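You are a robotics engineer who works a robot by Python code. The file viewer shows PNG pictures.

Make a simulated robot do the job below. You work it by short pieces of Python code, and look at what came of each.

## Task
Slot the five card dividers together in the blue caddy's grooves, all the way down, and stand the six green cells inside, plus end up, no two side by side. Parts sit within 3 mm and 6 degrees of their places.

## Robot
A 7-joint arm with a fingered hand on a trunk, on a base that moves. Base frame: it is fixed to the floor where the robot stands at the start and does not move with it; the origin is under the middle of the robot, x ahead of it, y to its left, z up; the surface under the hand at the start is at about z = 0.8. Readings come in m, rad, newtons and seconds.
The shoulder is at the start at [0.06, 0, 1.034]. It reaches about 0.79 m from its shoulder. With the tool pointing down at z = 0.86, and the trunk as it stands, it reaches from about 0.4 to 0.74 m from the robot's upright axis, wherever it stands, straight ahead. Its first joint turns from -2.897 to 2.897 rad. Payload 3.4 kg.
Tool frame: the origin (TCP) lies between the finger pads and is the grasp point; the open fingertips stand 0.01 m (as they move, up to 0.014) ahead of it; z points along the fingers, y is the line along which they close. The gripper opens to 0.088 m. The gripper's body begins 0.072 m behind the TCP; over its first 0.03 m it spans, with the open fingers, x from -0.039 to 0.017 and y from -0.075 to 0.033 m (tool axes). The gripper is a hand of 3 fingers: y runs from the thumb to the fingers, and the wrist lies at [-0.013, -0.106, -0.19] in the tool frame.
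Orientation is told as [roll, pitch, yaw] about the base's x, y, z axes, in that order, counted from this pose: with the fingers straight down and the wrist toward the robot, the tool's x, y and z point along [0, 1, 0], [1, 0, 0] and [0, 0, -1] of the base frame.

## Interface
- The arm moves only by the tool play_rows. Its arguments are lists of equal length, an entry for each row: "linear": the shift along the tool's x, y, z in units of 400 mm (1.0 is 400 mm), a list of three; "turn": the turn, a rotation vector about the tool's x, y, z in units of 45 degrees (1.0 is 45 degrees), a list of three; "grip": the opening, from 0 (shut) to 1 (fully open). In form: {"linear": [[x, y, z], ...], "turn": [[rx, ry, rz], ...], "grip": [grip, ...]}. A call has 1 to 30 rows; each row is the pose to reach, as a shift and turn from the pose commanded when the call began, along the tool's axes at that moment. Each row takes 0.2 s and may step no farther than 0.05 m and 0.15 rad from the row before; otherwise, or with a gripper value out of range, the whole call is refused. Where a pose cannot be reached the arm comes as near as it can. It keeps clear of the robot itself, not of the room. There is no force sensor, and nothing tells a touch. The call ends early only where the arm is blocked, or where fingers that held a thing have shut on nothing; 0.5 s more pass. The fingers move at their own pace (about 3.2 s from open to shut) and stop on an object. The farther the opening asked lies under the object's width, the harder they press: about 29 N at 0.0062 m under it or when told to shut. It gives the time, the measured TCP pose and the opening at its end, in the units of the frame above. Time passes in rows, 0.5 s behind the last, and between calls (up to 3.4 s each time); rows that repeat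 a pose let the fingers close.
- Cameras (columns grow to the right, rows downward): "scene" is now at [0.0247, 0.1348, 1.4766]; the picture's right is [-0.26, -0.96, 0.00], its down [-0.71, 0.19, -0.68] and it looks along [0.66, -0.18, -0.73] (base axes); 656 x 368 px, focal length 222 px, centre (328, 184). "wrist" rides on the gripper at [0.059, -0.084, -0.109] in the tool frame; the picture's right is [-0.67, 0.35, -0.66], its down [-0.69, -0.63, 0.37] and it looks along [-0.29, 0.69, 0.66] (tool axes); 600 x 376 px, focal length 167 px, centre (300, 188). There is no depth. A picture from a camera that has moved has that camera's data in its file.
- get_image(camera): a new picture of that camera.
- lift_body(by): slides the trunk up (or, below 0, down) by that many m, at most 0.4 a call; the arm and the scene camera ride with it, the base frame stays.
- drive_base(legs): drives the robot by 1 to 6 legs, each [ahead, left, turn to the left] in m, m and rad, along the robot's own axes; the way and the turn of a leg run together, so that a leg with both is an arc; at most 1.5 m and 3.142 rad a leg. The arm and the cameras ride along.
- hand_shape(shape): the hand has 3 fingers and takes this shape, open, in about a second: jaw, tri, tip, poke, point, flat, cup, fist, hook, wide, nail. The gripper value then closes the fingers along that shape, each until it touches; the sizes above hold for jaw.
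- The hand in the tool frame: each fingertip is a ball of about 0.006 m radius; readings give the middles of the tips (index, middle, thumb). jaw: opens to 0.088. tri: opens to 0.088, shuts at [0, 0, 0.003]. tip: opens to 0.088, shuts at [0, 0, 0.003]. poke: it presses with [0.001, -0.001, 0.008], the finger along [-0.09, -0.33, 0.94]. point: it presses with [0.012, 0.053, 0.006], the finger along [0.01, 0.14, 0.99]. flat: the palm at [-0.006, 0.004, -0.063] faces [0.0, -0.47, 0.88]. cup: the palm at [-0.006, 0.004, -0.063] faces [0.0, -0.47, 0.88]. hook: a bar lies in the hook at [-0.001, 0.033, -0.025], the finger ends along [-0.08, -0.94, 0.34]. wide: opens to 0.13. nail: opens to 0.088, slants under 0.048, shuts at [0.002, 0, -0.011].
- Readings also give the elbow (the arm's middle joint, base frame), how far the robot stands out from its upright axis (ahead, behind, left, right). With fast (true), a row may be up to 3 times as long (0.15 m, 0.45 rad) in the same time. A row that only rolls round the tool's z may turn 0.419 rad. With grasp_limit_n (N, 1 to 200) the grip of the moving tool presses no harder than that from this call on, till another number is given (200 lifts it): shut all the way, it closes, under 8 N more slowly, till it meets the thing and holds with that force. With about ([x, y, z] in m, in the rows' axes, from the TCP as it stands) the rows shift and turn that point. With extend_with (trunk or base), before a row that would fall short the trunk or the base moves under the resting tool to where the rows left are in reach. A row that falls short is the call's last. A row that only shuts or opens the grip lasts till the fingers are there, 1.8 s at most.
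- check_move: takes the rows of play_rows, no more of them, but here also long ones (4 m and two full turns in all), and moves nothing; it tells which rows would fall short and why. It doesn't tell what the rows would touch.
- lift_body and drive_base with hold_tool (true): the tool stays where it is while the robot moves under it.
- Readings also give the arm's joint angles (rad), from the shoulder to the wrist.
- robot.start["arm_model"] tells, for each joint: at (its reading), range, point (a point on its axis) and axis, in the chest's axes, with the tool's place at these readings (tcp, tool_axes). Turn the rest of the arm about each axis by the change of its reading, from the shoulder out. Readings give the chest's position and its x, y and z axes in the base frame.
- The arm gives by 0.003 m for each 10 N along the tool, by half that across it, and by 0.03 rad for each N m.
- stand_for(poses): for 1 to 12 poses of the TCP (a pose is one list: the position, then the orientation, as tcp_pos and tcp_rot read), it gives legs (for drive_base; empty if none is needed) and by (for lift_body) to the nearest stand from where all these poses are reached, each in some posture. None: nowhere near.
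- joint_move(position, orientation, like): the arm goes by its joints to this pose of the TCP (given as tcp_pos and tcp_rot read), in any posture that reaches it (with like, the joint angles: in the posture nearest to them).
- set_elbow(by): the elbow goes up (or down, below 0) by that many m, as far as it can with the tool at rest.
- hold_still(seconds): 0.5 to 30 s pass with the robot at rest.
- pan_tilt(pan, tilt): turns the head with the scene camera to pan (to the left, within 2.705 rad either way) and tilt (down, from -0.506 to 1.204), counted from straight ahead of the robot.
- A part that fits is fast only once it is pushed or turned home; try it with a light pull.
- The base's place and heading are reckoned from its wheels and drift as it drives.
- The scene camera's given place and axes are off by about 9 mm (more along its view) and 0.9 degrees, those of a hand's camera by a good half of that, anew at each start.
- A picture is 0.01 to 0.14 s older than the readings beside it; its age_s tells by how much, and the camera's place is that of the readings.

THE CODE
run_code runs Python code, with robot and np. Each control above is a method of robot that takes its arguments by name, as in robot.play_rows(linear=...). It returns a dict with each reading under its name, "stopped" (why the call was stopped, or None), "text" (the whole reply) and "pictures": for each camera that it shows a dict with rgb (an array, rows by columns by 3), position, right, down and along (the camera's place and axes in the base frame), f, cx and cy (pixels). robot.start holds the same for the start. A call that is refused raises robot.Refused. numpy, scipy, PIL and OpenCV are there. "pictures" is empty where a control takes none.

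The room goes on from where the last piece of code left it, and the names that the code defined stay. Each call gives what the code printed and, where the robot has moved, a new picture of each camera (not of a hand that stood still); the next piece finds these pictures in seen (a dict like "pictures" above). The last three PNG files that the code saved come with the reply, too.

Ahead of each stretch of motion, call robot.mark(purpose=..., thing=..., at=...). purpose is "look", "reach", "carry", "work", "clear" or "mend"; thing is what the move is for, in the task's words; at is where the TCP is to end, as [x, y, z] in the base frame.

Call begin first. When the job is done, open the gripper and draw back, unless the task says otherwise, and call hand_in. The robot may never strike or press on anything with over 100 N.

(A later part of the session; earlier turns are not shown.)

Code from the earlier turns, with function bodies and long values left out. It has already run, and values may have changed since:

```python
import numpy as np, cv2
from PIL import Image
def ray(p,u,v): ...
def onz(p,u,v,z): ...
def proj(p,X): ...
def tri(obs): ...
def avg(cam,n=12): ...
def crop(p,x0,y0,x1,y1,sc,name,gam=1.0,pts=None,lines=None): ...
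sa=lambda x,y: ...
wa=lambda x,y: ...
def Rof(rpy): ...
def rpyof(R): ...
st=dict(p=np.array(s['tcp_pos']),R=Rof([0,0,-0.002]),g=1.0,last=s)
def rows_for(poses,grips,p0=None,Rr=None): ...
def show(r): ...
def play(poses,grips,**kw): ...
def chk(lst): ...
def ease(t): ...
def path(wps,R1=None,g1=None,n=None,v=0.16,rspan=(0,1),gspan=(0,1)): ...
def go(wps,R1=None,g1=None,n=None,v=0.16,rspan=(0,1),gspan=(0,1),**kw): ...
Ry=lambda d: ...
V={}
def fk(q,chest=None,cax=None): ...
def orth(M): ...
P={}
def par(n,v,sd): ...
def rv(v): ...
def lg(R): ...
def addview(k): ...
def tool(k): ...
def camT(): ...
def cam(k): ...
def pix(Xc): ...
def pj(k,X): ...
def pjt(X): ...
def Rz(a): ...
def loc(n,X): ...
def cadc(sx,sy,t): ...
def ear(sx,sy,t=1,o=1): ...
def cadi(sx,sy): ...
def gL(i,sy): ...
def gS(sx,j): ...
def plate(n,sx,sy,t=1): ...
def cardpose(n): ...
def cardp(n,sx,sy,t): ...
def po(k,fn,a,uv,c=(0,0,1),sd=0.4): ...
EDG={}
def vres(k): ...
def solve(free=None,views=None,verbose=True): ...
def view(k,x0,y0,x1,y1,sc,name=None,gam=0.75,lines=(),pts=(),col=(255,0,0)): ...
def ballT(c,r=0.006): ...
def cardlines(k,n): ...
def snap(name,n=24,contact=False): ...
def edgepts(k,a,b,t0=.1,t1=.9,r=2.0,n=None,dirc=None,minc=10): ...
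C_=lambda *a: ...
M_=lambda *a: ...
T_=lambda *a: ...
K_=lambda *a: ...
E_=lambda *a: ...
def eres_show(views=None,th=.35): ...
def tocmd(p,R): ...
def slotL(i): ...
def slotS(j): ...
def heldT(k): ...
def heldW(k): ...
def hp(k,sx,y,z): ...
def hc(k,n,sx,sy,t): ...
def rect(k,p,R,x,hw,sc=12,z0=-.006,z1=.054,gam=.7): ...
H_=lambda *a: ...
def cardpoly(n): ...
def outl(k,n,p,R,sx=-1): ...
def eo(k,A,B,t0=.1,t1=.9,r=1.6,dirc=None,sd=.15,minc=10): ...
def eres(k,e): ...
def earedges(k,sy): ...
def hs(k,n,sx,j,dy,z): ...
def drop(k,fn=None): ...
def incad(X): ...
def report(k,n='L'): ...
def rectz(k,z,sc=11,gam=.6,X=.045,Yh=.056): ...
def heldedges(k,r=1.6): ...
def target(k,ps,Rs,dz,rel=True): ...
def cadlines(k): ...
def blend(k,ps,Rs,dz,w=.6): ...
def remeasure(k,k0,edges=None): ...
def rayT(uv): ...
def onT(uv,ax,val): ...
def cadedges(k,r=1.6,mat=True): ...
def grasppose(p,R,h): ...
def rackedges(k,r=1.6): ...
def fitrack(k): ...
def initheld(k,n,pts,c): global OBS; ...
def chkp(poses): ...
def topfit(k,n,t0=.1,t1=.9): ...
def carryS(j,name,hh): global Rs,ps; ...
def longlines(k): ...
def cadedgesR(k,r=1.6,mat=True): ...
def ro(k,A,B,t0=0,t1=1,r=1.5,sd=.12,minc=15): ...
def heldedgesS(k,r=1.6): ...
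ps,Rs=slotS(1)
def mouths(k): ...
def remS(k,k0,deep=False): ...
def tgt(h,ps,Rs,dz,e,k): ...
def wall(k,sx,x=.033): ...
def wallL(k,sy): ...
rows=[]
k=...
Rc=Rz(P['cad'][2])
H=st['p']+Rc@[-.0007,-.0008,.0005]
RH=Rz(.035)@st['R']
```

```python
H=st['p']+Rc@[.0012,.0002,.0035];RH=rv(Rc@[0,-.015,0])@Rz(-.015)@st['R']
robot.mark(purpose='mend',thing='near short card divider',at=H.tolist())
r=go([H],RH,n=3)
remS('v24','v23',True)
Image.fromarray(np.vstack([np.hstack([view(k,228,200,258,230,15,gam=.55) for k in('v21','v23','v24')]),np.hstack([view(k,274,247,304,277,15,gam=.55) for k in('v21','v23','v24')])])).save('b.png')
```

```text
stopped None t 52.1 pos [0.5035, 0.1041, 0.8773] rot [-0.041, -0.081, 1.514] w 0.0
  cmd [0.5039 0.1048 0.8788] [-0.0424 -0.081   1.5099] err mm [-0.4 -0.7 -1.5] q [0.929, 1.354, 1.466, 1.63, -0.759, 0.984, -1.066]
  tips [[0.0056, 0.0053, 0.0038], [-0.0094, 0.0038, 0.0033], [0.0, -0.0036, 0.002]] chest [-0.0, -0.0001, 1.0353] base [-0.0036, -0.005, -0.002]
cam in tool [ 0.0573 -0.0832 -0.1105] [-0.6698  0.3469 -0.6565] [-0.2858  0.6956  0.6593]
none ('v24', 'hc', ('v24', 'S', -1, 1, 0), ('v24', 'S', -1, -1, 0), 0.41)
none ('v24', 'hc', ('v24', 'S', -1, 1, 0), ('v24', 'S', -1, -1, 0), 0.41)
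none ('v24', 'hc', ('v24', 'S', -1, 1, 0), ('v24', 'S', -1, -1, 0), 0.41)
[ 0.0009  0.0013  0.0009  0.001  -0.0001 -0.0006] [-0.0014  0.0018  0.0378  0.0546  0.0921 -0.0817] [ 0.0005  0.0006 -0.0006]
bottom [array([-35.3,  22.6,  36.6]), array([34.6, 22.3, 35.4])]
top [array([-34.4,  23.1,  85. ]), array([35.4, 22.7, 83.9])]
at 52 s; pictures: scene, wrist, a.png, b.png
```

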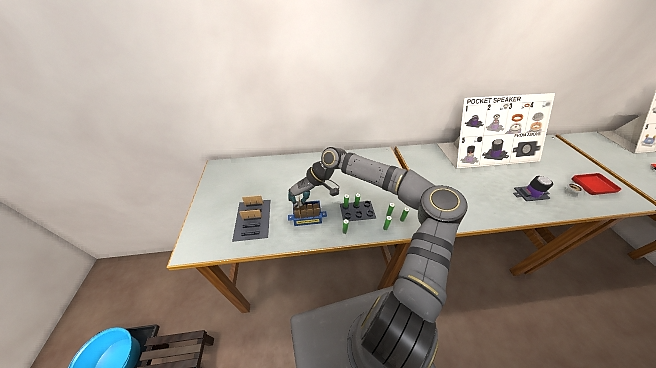

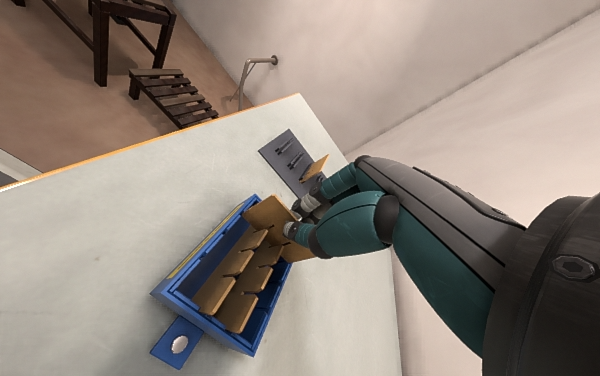

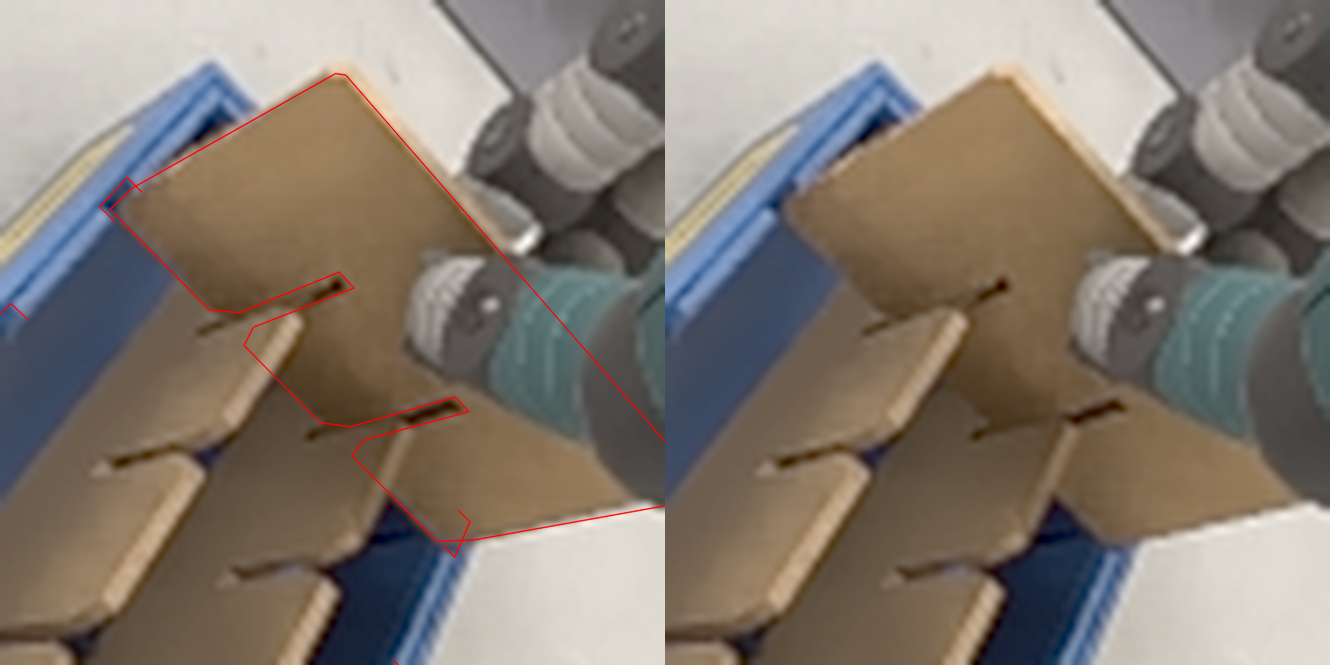

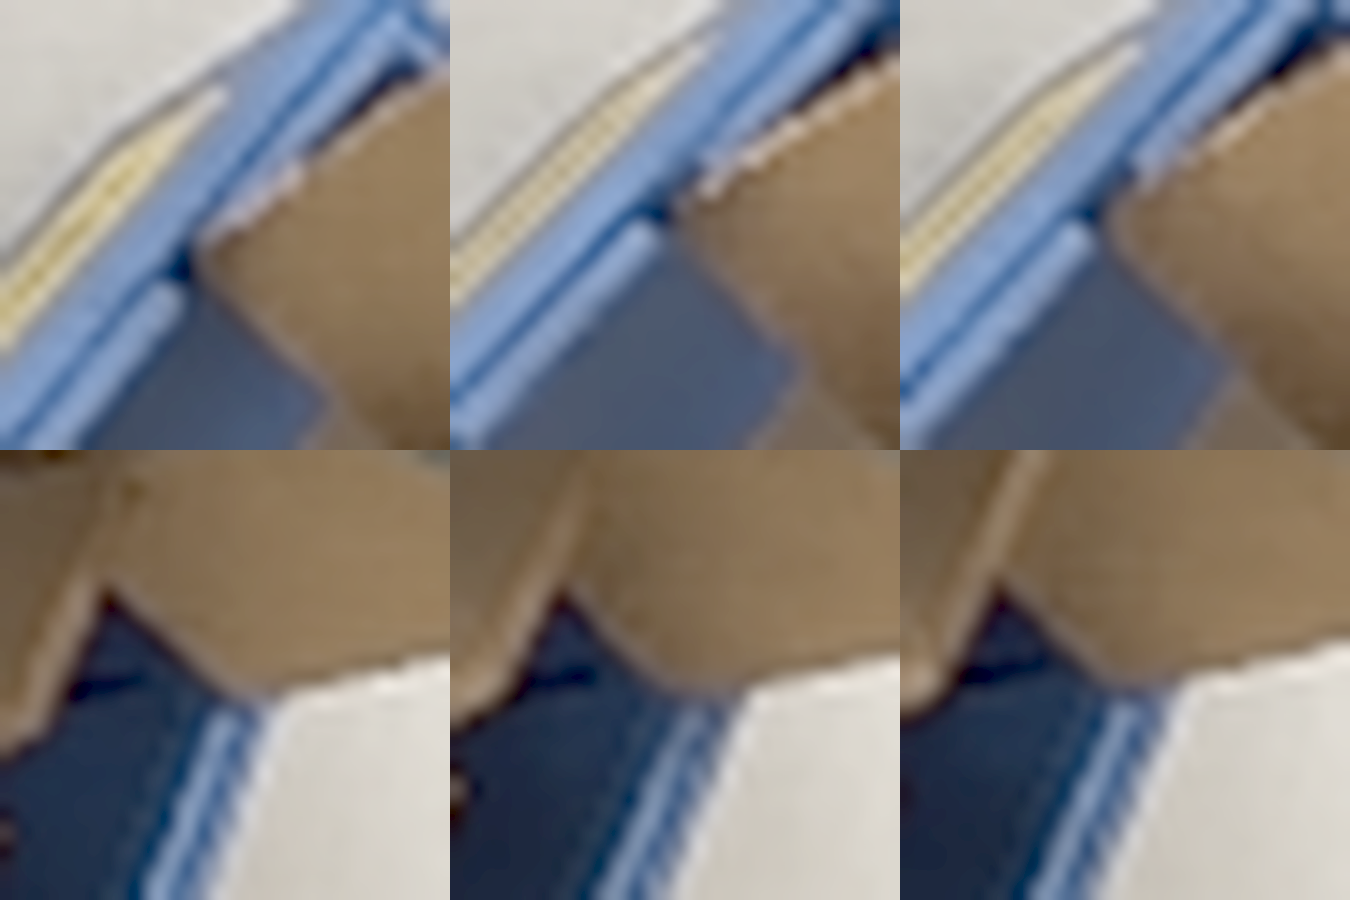

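```python
def h0tips(k): t=V[k]['tips'];return (t[2,1]+t[:2,1].mean())/2-.0007
def refitS(k,h2,deep=True,sd2=.0003):
    cur=P['h'+k].copy();pr=cur.copy();pr[0]=h0tips(k);pr[2]=h2
    par('h'+k,pr,[.0006,.002,sd2,.05,.05,.05]);P['h'+k]=cur
    solve(['h'+k],[k],False);print(k,P['h'+k],h0tips(k));report(k,'S')
for k in('v16','v19','v20','v21','v22','v23','v24'):refitS(k,.0392,sd2=.003)
print()
for k in('v19','v20','v21','v22','v23','v24'):refitS(k,.0392)
```

```text
v16 [-0.0005  0.003   0.0392  0.0527  0.1301  0.0641] -0.0008749999999999998
bottom [array([-35.1,  21.6,  62.6]), array([34. , 31.2, 59.8])]
top [array([-33. ,  20.9, 111.1]), array([ 36.1,  30.4, 108.2])]
v19 [-0.0006  0.0028  0.0391 -0.0012  0.1232 -0.0771] -0.000375
bottom [array([-35.6,  24.2,  51.2]), array([34.2, 21. , 50.4])]
top [array([-35.1,  24.2,  99.7]), array([34.7, 21. , 98.9])]
v20 [-0.0012  0.0018  0.0388  0.0579  0.0701 -0.0214] -0.0011750000000000003
bottom [array([-37.3,  21.2,  37.3]), array([32.4, 24.5, 33.1])]
top [array([-34.3,  18.7,  85.6]), array([35.4, 22. , 81.4])]
v21 [-0.0026  0.0019  0.0386  0.0208  0.0672 -0.0627] -0.002125
bottom [array([-36.2,  23. ,  38.3]), array([33.6, 21.4, 39.1])]
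top [array([-36.8,  21.2,  86.7]), array([33. , 19.6, 87.5])]
v22 [-0.0009  0.003   0.0381  0.0564  0.1001 -0.0693] -0.00017500000000000013
bottom [array([-34.9,  23.5,  35.6]), array([34.9, 22.4, 33.7])]
top [array([-33.6,  24.2,  84.1]), array([36.2, 23.1, 82.2])]
v23 [-0.0007  0.0028  0.0384  0.0587  0.0902 -0.1031] -7.499999999999987e-05
bottom [array([-34.9,  23.6,  35.5]), array([34.9, 22.4, 33.3])]
top [array([-33.4,  23.9,  84. ]), array([36.4, 22.7, 81.8])]
v24 [-0.0007  0.002   0.0387  0.0487  0.0982 -0.0869] -0.00022499999999999983
bottom [array([-34.8,  23.3,  35.6]), array([35. , 22.5, 34.8])]
top [array([-34.3,  24. ,  84. ]), array([35.5, 23.2, 83.3])]

v19 [-0.0005  0.0028  0.0392 -0.0024  0.124  -0.0782] -0.000375
bottom [array([-35.5,  24.3,  51.1]), array([34.2, 21. , 50.4])]
top [array([-35. ,  24.3,  99.5]), array([34.7, 21.1, 98.8])]
v20 [-0.001   0.0019  0.0391  0.0557  0.0719 -0.0235] -0.0011750000000000003
bottom [array([-37.1,  21.5,  36.9]), array([32.6, 24.6, 32.8])]
top [array([-34.2,  19.1,  85.2]), array([35.5, 22.2, 81.2])]
v21 [-0.0023  0.002   0.0391  0.0182  0.0695 -0.0657] -0.002125
bottom [array([-36. ,  23.3,  37.7]), array([33.9, 21.5, 38.7])]
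top [array([-36.7,  21.7,  86.2]), array([33.1, 19.9, 87.2])]
v22 [-0.0002  0.0033  0.039   0.0505  0.1056 -0.0747] -0.00017500000000000013
bottom [array([-34.4,  24.2,  34.6]), array([35.4, 22.7, 33.2])]
top [array([-33.4,  25.1,  83.1]), array([36.4, 23.6, 81.6])]
v23 [-0.0002  0.003   0.039   0.0553  0.0943 -0.1077] -7.499999999999987e-05
bottom [array([-34.6,  24.1,  34.8]), array([35.2, 22.6, 32.8])]
top [array([-33.3,  24.5,  83.2]), array([36.5, 23.1, 81.3])]
v24 [-0.0003  0.0021  0.0391  0.0461  0.1007 -0.0896] -0.00022499999999999983
bottom [array([-34.6,  23.6,  35.1]), array([35.2, 22.6, 34.5])]
top [array([-34.2,  24.4,  83.6]), array([35.6, 23.5, 83. ])]
at 52 s; pictures: none, as the robot has not moved
```

```python
H,RH=target('v24',ps+Rc@[0,-.0001,0],Rz(.003)@Rs,.0353-P['cadd'][3]);print(H-st['p'],rpyof(RH))
r=go([H],RH,n=3)
def remS(k,k0,deep=False,h2=None):
    w=snap(k,contact=True);pr=P['h'+k0].copy();pr[0]=h0tips(k)
    if h2:pr[2]=h2
    par('h'+k,pr,[.0006,.001,.0003,.04,.04,.05])
    for r_ in(2.5,2.2,1.8,1.3):
        cadedgesR(k,r_);heldedgesS(k,min(r_,2.2))
        eo(k,H_(k,'S',-1,1,1),H_(k,'S',-1,-1,1),.04,.4,r=min(r_,2),sd=.2,minc=15)
        if deep:
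            for key in list(EDG):
                if key[0]==k and (key[1]=='hs' or key[-1]==.41):EDG.pop(key)
        solve(['V'+k,'h'+k],[k],False)
    print(P['h'+k],tool(k)[0]-V[k]['cp']);eres_show([k],.4);report(k,'S')
    a=view(k,225,185,320,280,7,gam=.6,lines=mouths(k)+[outl(k,'S',*heldW(k))]);b=view(k,225,185,320,280,7,gam=.6)
    Image.fromarray(np.hstack([a,b])).save('a.png')
remS('v25','v24',True,.0392)
```

```text
[-0.0008 -0.0012  0.0005] [-0.0522 -0.0974  1.5274]
stopped None t 53.1 pos [0.5041, 0.1042, 0.878] rot [-0.053, -0.092, 1.526] w 0.0
  cmd [0.5031 0.1035 0.8793] [-0.0522 -0.0974  1.5274] err mm [ 1.   0.7 -1.3] q [0.941, 1.367, 1.471, 1.635, -0.757, 0.984, -1.091]
  tips [[0.0044, 0.0055, 0.0014], [-0.0094, 0.0038, 0.0033], [0.0, -0.0036, 0.002]] chest [-0.0, -0.0001, 1.0353] base [-0.0036, -0.005, -0.002]
cam in tool [ 0.0602 -0.0849 -0.1105] [-0.6685  0.3493 -0.6564] [-0.2832  0.6966  0.659 ]
none ('v25', 'hc', ('v25', 'S', -1, 1, 0), ('v25', 'S', -1, -1, 0), 0.41)
none ('v25', 'hc', ('v25', 'S', -1, 1, 0), ('v25', 'S', -1, -1, 0), 0.41)
none ('v25', 'hc', ('v25', 'S', -1, 1, 0), ('v25', 'S', -1, -1, 0), 0.41)
none ('v25', 'hc', ('v25', 'S', -1, 1, 0), ('v25', 'S', -1, -1, 0), 0.41)
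[-0.0004  0.0026  0.0392  0.0554  0.074  -0.098 ] [ 0.0005  0.0007 -0.0011]
('v25', 'hc', ('v25', 'S', -1, 1, 0), ('v25', 'S', -1, -1, 0), 0.76) [ 0.52 -0.47]
bottom [array([-34.7,  23.6,  35. ]), array([35.2, 23.1, 34.4])]
top [array([-34.3,  22.6,  83.4]), array([35.5, 22.1, 82.9])]
at 53 s; pictures: scene, wrist, a.png
```

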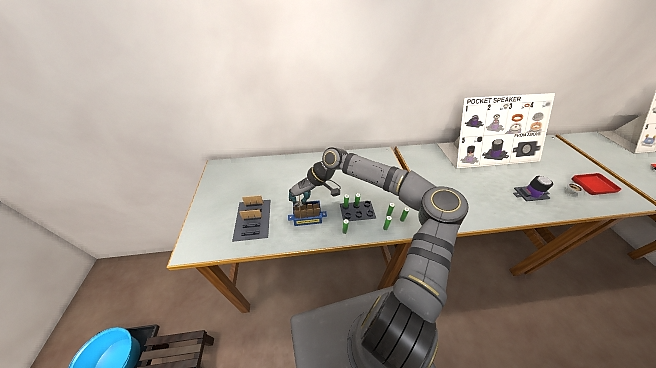

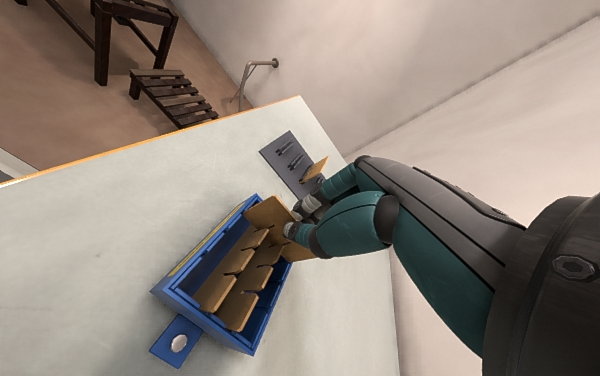

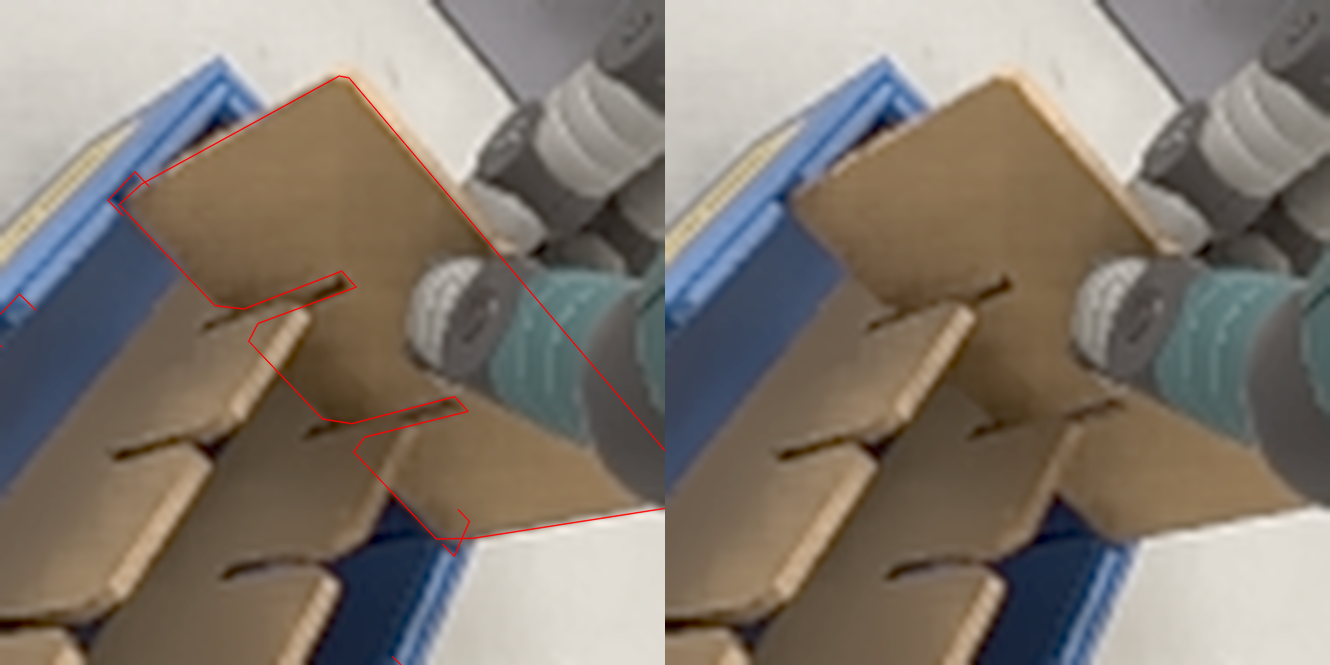

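```python
def patch(k,x0,y0,z,hw=.008,sc=14,gam=.55):
    g=np.arange(hw,-hw,-.001/sc);Y,Xx=np.meshgrid(y0+g,x0+g);uv=pj(k,loc('cad',np.stack([Xx,Y,z+0*Y],-1))).astype(np.float32)-.5
    im=cv2.remap(V[k]['rgb'],uv[...,0],uv[...,1],cv2.INTER_LANCZOS4);im=np.ascontiguousarray((255*(im/255.)**gam).astype(np.uint8));n=len(g)//2
    im[::5,n]=(255,0,0);im[n,::5]=(255,0,0);return im
ks=('v20','v21','v22','v23','v24','v25')
Image.fromarray(np.vstack([np.hstack([patch(k,x,y,.0381) for k in ks]) for x,y in((.035,.02265),(.035,0),(-.035,.02265),(-.035,0))])).save('a.png')
Image.fromarray(np.hstack([patch(k,-.035,-.02265,.0381,sc=26) for k in('v16','v25','v8')])).save('b.png')
```

```text
at 53 s; pictures: a.png, b.png
```

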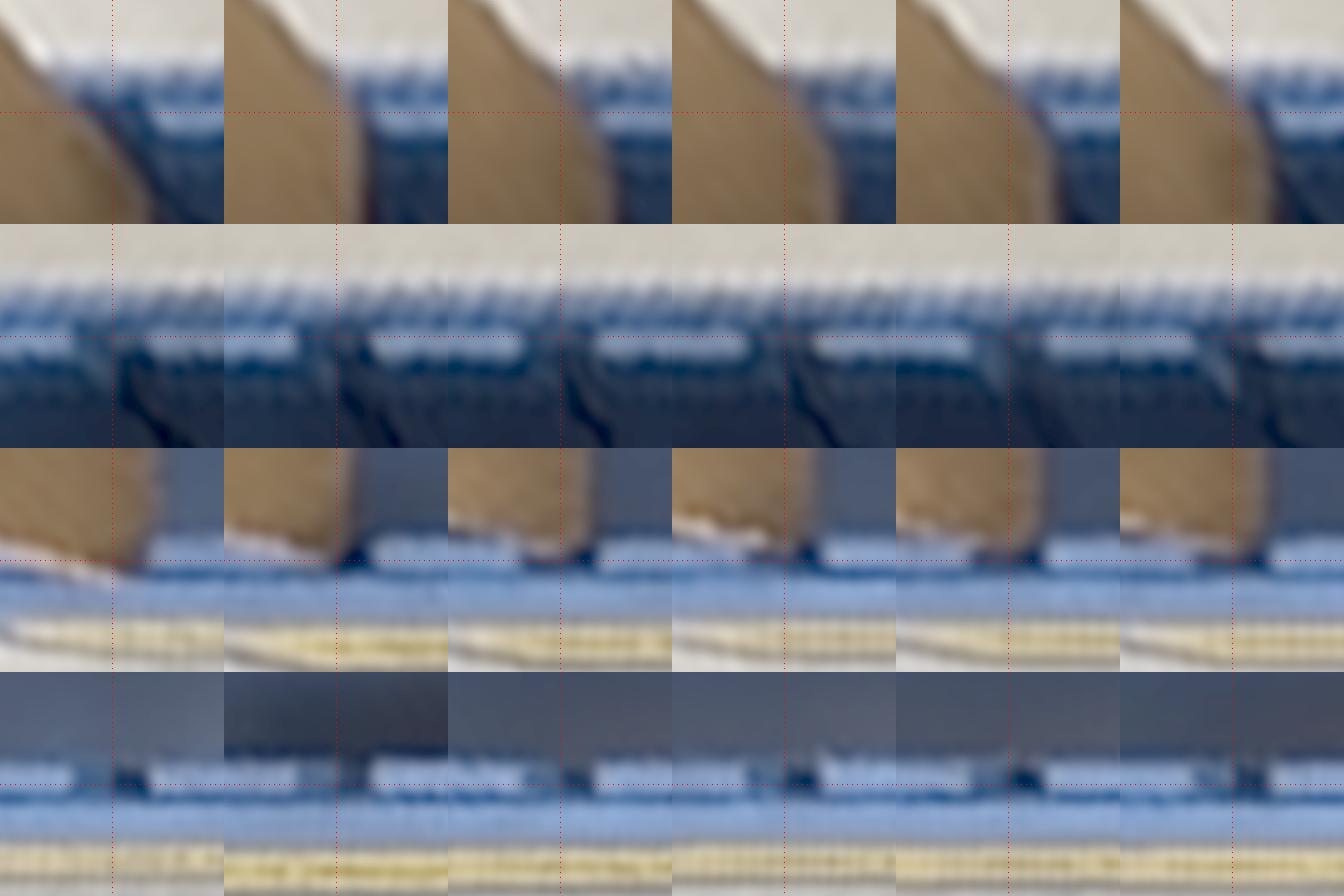

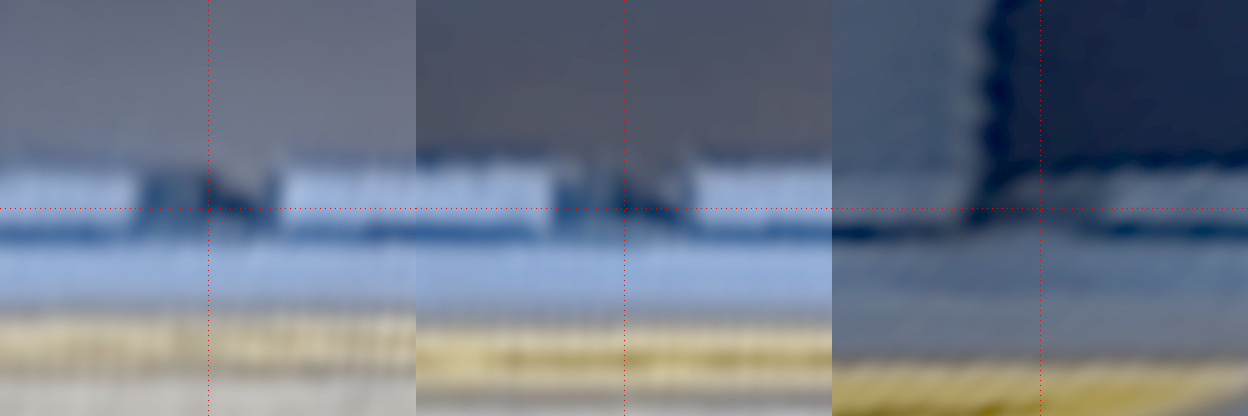

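```python
H=st['p']+[0,0,.0015];RH=rv(Rc@[0,.012,0])@st['R']
r=go([H],RH,n=2)
remS('v26','v25',True,.0391)
def corners(ks,j,name='b.png'):
    Image.fromarray(np.vstack([np.hstack([patch(k,x,j*.02265,.0381,sc=20) for k in ks]) for x in(.035,-.035)])).save(name)
corners(('v21','v25','v26'),1);print(incad(cam('v26')[0]))
```

```text
stopped None t 54.0 pos [0.5039, 0.1027, 0.8795] rot [-0.041, -0.098, 1.528] w 0.0
  cmd [0.5031 0.1035 0.8808] [-0.0402 -0.0985  1.5263] err mm [ 0.8 -0.8 -1.3] q [0.937, 1.367, 1.475, 1.625, -0.747, 1.0, -1.091]
  tips [[0.0042, 0.004, 0.0028], [-0.0094, 0.0038, 0.0033], [0.0008, -0.0045, 0.0013]] chest [0.0001, -0.0001, 1.0353] base [-0.0036, -0.005, -0.002]
cam in tool [ 0.0601 -0.0825 -0.1104] [-0.671   0.349  -0.6542] [-0.2845  0.6936  0.6618]
none ('v26', 'hc', ('v26', 'S', -1, 1, 0), ('v26', 'S', -1, -1, 0), 0.41)
[-0.0009  0.0028  0.0389  0.0312  0.0867 -0.0759] [ 0.0001 -0.     -0.0006]
('v26', 'cadc', (-1, -1, 0), (1, -1, 0), 0.7) [-0.69  0.3 ]
bottom [array([-34.4,  21.3,  36.7]), array([35.4, 22.3, 37.1])]
top [array([-34.7,  20.7,  85.2]), array([35.2, 21.7, 85.5])]
[-0.0574 -0.0676  0.1739]
at 54 s; pictures: scene, wrist, a.png, b.png
```

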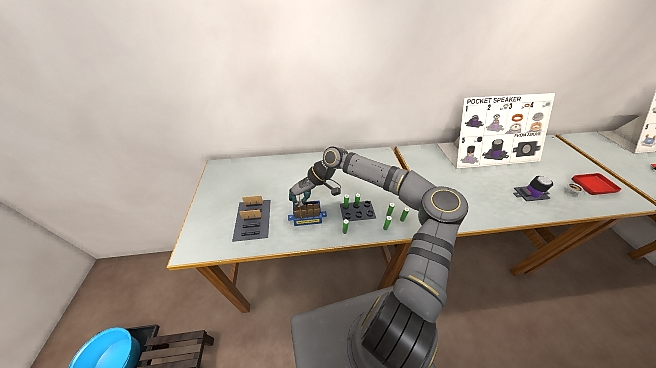

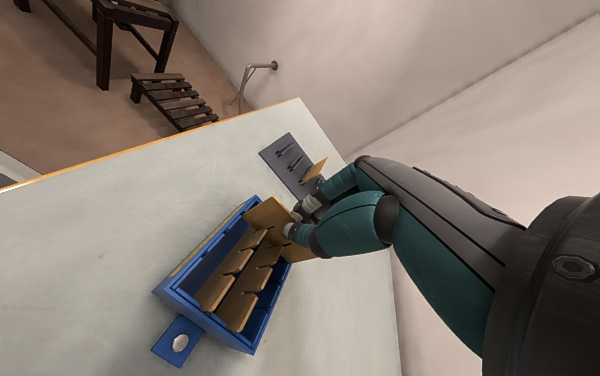

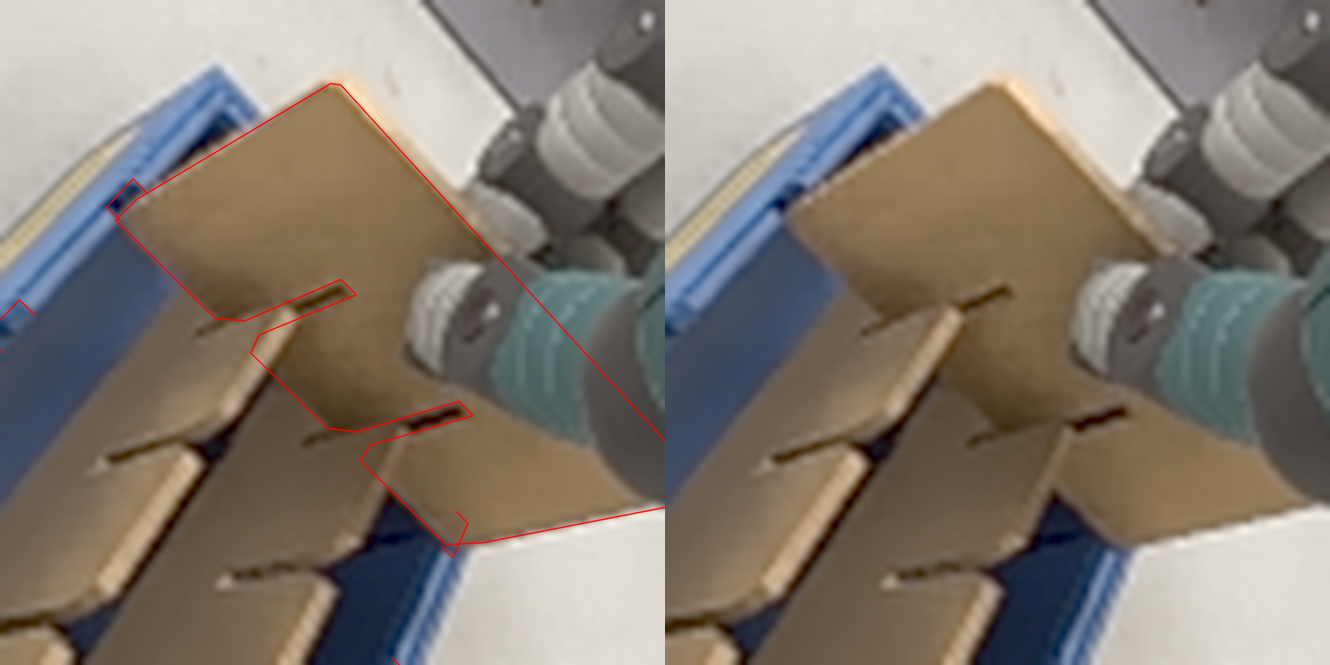

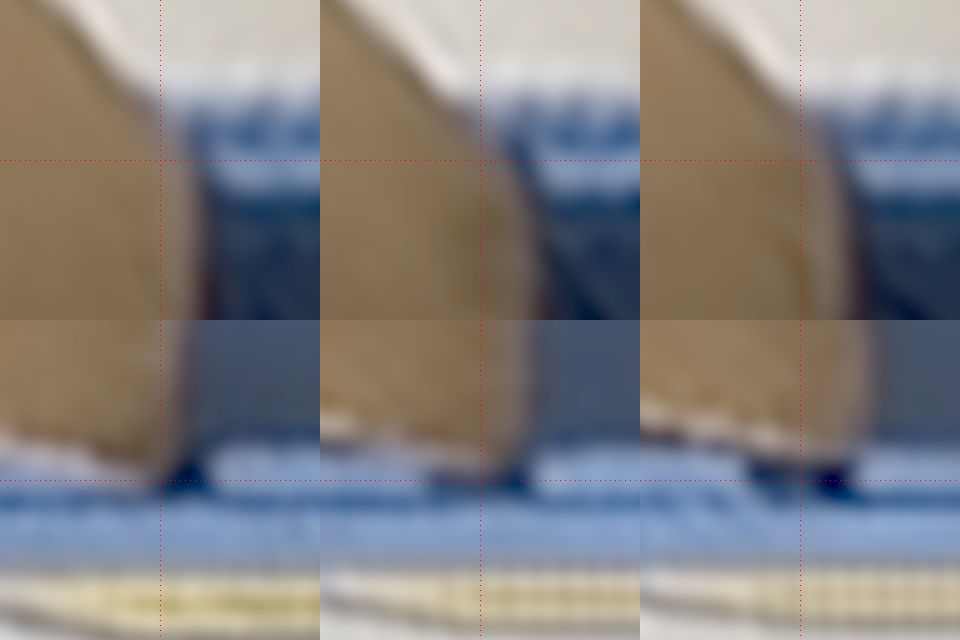

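```python
H,RH=target('v26',ps+Rc@[-.0002,-.0001,0],Rs,.0358-P['cadd'][3]);print(H-st['p'],rpyof(RH))
robot.mark(purpose='work',thing='near short card divider',at=(H-[0,0,.016]).tolist())
r=go([H],RH,n=3)
remS('v27','v26',True,.0391);corners(('v25','v26','v27'),1)
```

```text
[-0.0003  0.0014 -0.0011] [-0.0344 -0.0865  1.5117]
stopped None t 54.7 pos [0.5037, 0.1036, 0.8778] rot [-0.037, -0.089, 1.52] w 0.0
  cmd [0.5028 0.1049 0.8797] [-0.0344 -0.0865  1.5117] err mm [ 0.9 -1.3 -1.9] q [0.934, 1.36, 1.468, 1.628, -0.75, 0.993, -1.079]
  tips [[0.0042, 0.004, 0.0028], [-0.0094, 0.0038, 0.0033], [0.0008, -0.0045, 0.0013]] chest [0.0001, -0.0001, 1.0353] base [-0.0036, -0.005, -0.002]
cam in tool [ 0.0587 -0.0832 -0.1098] [-0.6707  0.3474 -0.6555] [-0.2853  0.6948  0.6602]
none ('v27', 'hc', ('v27', 'S', -1, 1, 0), ('v27', 'S', -1, -1, 0), 0.41)
none ('v27', 'hc', ('v27', 'S', -1, 1, 0), ('v27', 'S', -1, -1, 0), 0.41)
none ('v27', 'hc', ('v27', 'S', -1, 1, 0), ('v27', 'S', -1, -1, 0), 0.41)
none ('v27', 'hc', ('v27', 'S', -1, 1, 0), ('v27', 'S', -1, -1, 0), 0.41)
[-0.0009  0.0028  0.0389  0.0296  0.0895 -0.0758] [ 0.0006 -0.0005 -0.0007]
bottom [array([-34.4,  22. ,  35.6]), array([35.4, 22.6, 35.8])]
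top [array([-34.6,  21.9,  84.1]), array([35.3, 22.5, 84.3])]
at 55 s; pictures: scene, wrist, a.png, b.png
```

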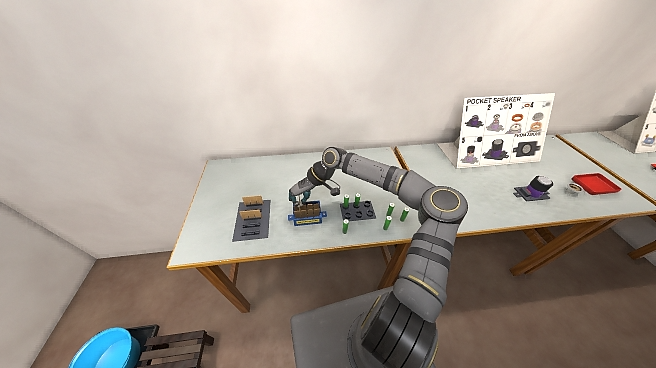

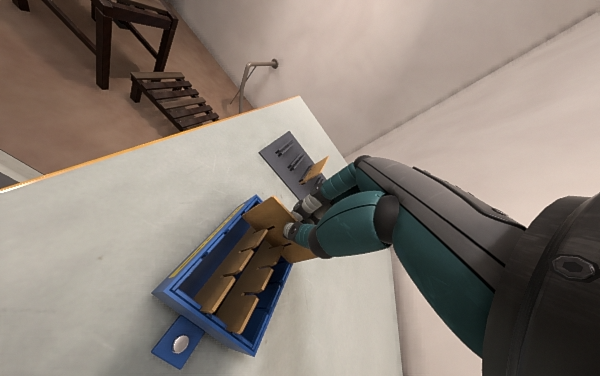

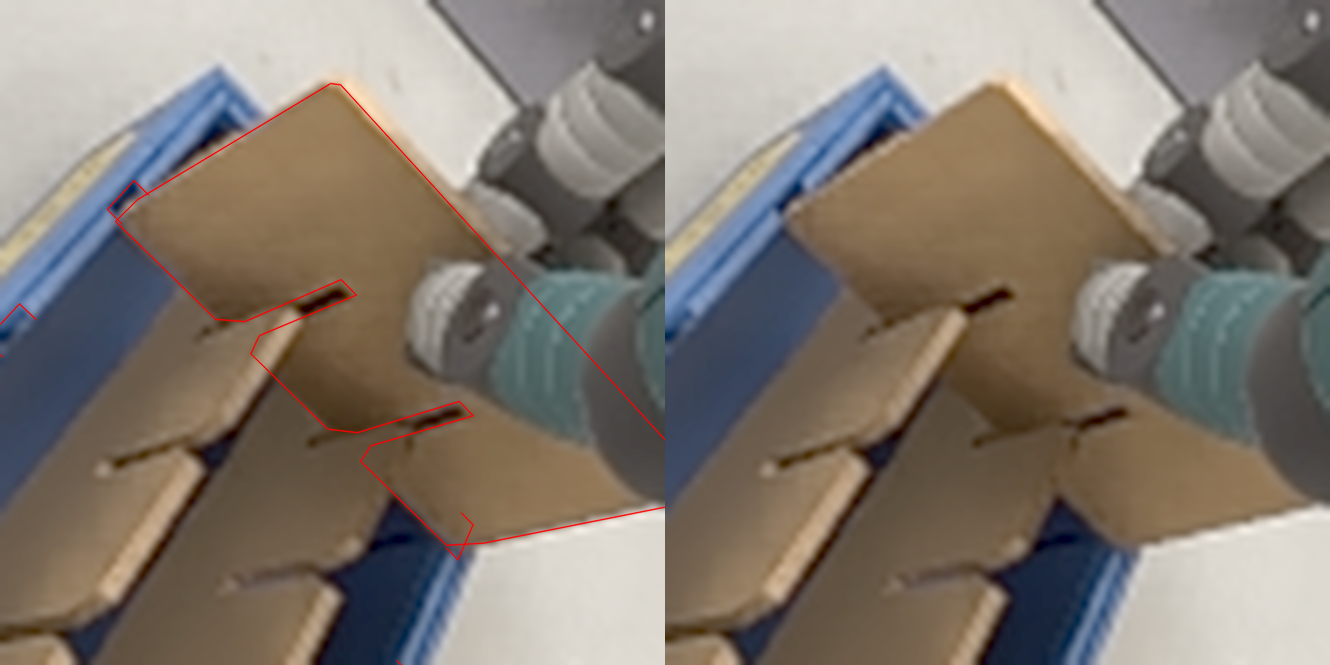

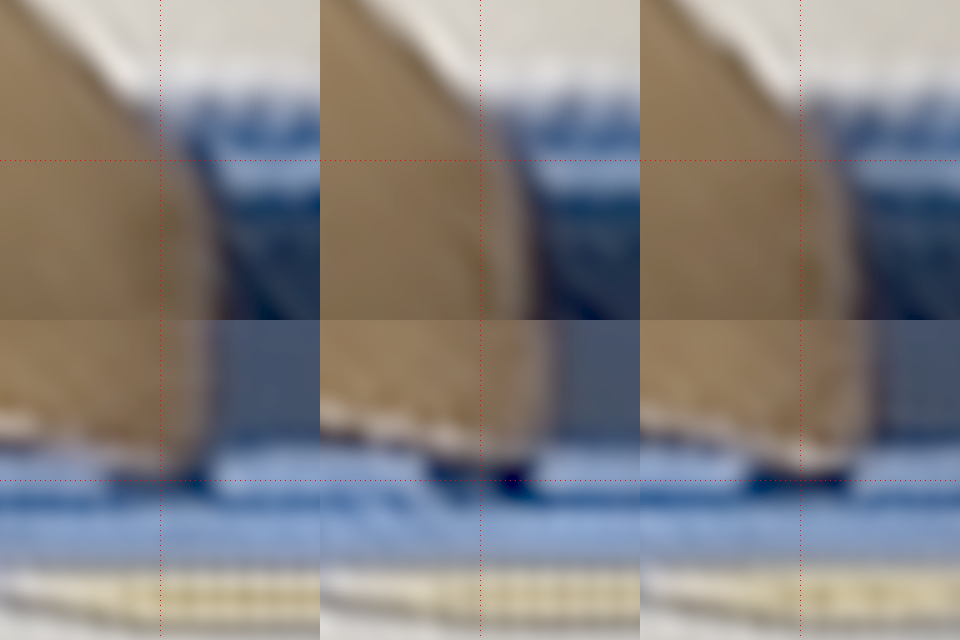

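```python
p1=st['p']+Rc@[-.0003,.0006,-.0004];RH=Rz(-.01)@st['R']
r=play([(p1,RH)]+[(p1-[0,0,z],RH) for z in(.0005,.0012,.0025,.004)],[0]*5)
remS('v28','v27',True,.039);corners(('v25','v27','v28'),1)
```

```text
stopped None t 56.0 pos [0.5024, 0.1053, 0.8774] rot [-0.038, -0.087, 1.505] w 0.0
  cmd [0.5026 0.1055 0.8753] [-0.0344 -0.0865  1.5017] err mm [-0.2 -0.2  2.1] q [0.935, 1.356, 1.461, 1.639, -0.754, 0.972, -1.063]
  tips [[0.0042, 0.004, 0.0028], [-0.0094, 0.0038, 0.0033], [0.0008, -0.0045, 0.0013]] chest [-0.0002, -0.0002, 1.0354] base [-0.0036, -0.005, -0.002]
cam in tool [ 0.058  -0.0847 -0.1098] [-0.6703  0.3479 -0.6556] [-0.2858  0.6943  0.6605]
none ('v28', 'hc', ('v28', 'S', -1, 1, 0), ('v28', 'S', -1, -1, 0), 0.41)
none ('v28', 'hc', ('v28', 'S', -1, 1, 0), ('v28', 'S', -1, -1, 0), 0.41)
none ('v28', 'hc', ('v28', 'S', -1, 1, 0), ('v28', 'S', -1, -1, 0), 0.41)
none ('v28', 'hc', ('v28', 'S', -1, 1, 0), ('v28', 'S', -1, -1, 0), 0.41)
[-0.0008  0.0029  0.0388  0.0284  0.1047 -0.0715] [ 0.0007 -0.      0.0021]
('v28', 'hc', ('v28', 'S', -1, 1, 0), ('v28', 'S', -1, -1, 0), 0.76) [ 0.38 -0.52]
bottom [array([-34.5,  23. ,  34. ]), array([35.4, 22.6, 34.5])]
top [array([-34.8,  23.7,  82.5]), array([35.1, 23.3, 83. ])]
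at 56 s; pictures: scene, wrist, a.png, b.png
```

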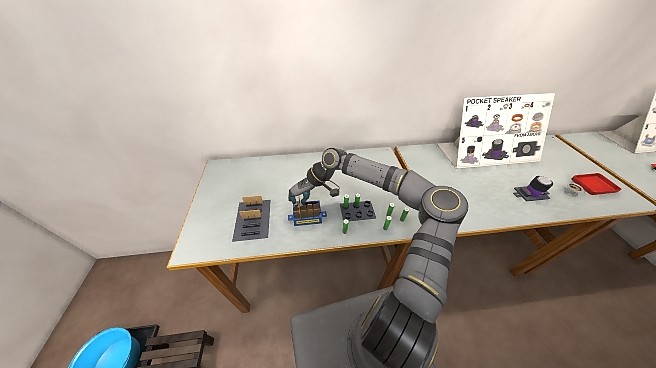

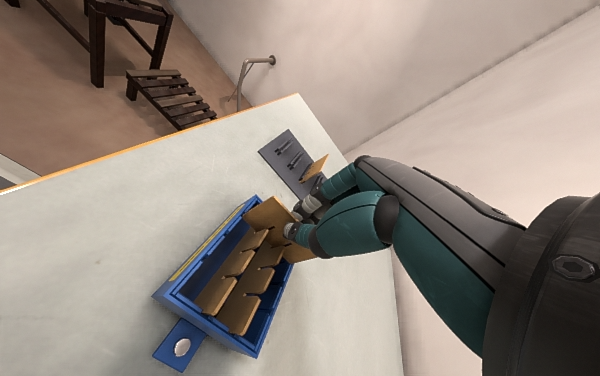

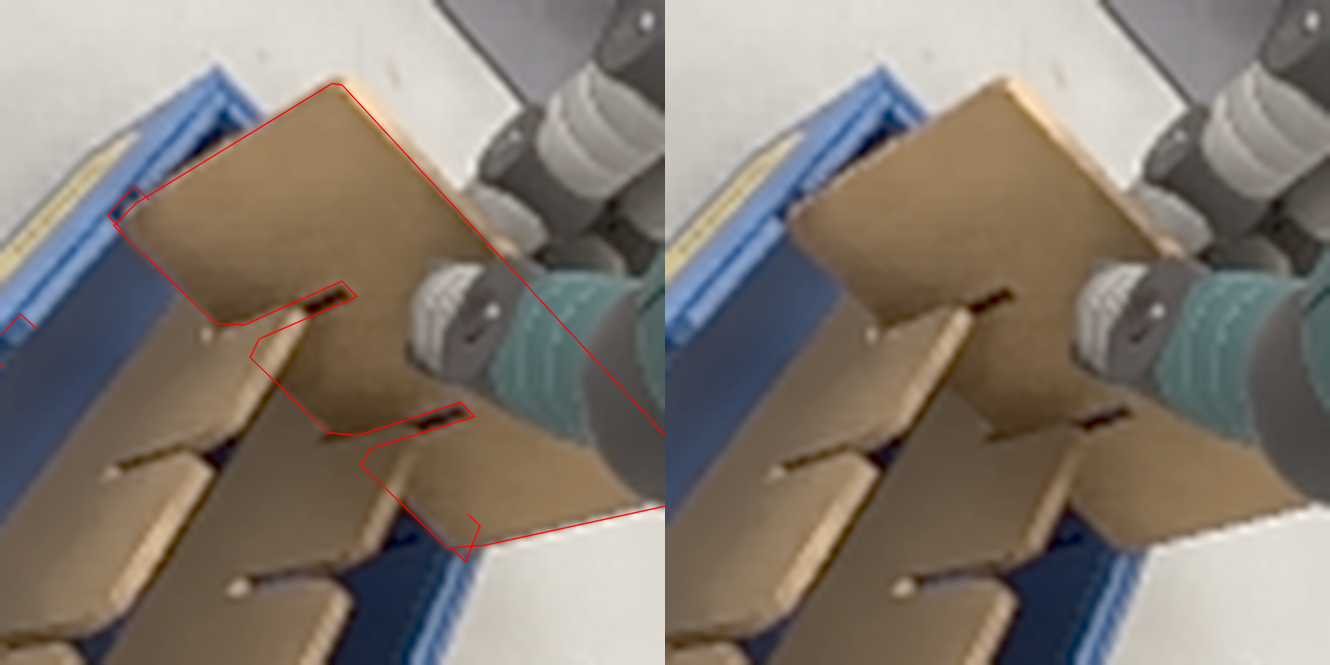

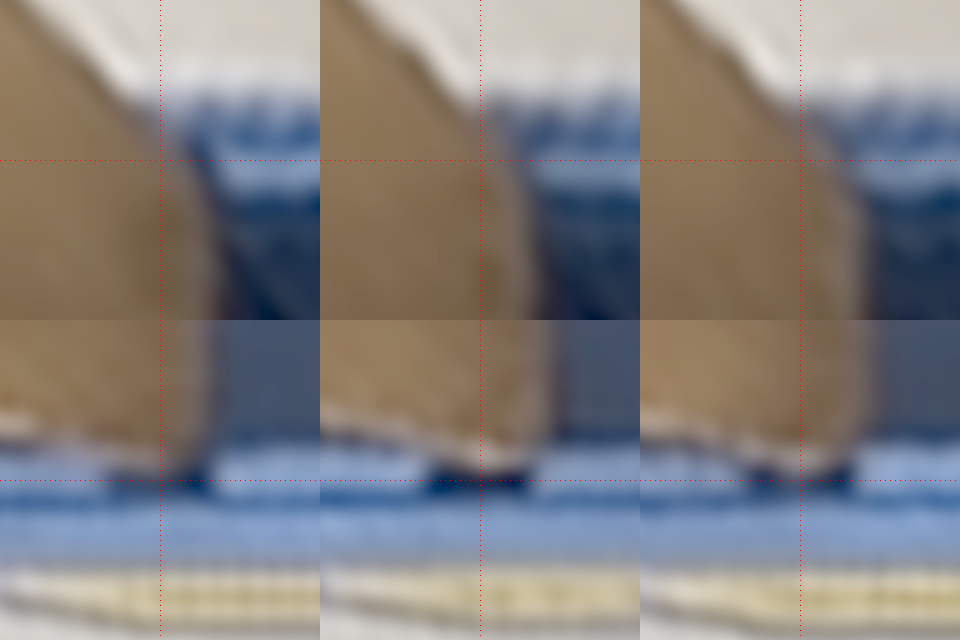

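```python
r=go([st['p']+Rc@[-.0001,-.0003,-.003]],n=3)
remS('v29','v28',True,.0388);corners(('v27','v28','v29'),1)
```

```text
stopped None t 56.8 pos [0.5033, 0.1048, 0.8768] rot [-0.041, -0.09, 1.501] w 0.0
  cmd [0.5024 0.1052 0.8723] [-0.0344 -0.0865  1.5017] err mm [ 0.9 -0.4  4.5] q [0.939, 1.358, 1.459, 1.642, -0.754, 0.969, -1.065]
  tips [[0.0042, 0.004, 0.0028], [-0.0094, 0.0038, 0.0033], [-0.0005, -0.0034, 0.0018]] chest [-0.0005, -0.0005, 1.0348] base [-0.0036, -0.005, -0.002]
cam in tool [ 0.0584 -0.0853 -0.1097] [-0.6705  0.3493 -0.6545] [-0.2825  0.6956  0.6606]
none ('v29', 'hc', ('v29', 'S', -1, 1, 0), ('v29', 'S', -1, -1, 0), 0.41)
none ('v29', 'hc', ('v29', 'S', -1, 1, 0), ('v29', 'S', -1, -1, 0), 0.41)
none ('v29', 'hc', ('v29', 'S', -1, 1, 0), ('v29', 'S', -1, -1, 0), 0.41)
none ('v29', 'hc', ('v29', 'S', -1, 1, 0), ('v29', 'S', -1, -1, 0), 0.41)
[-0.0004  0.0033  0.0386  0.0295  0.101  -0.0721] [ 0.0005 -0.0001  0.0043]
('v29', 'hc', ('v29', 'S', -1, 1, 0), ('v29', 'S', -1, -1, 0), 0.76) [ 0.27 -0.62]
bottom [array([-34.3,  23.2,  33.5]), array([35.5, 22.8, 34. ])]
top [array([-34.7,  23.6,  81.9]), array([35.1, 23.2, 82.5])]
at 57 s; pictures: scene, wrist, a.png, b.png
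```

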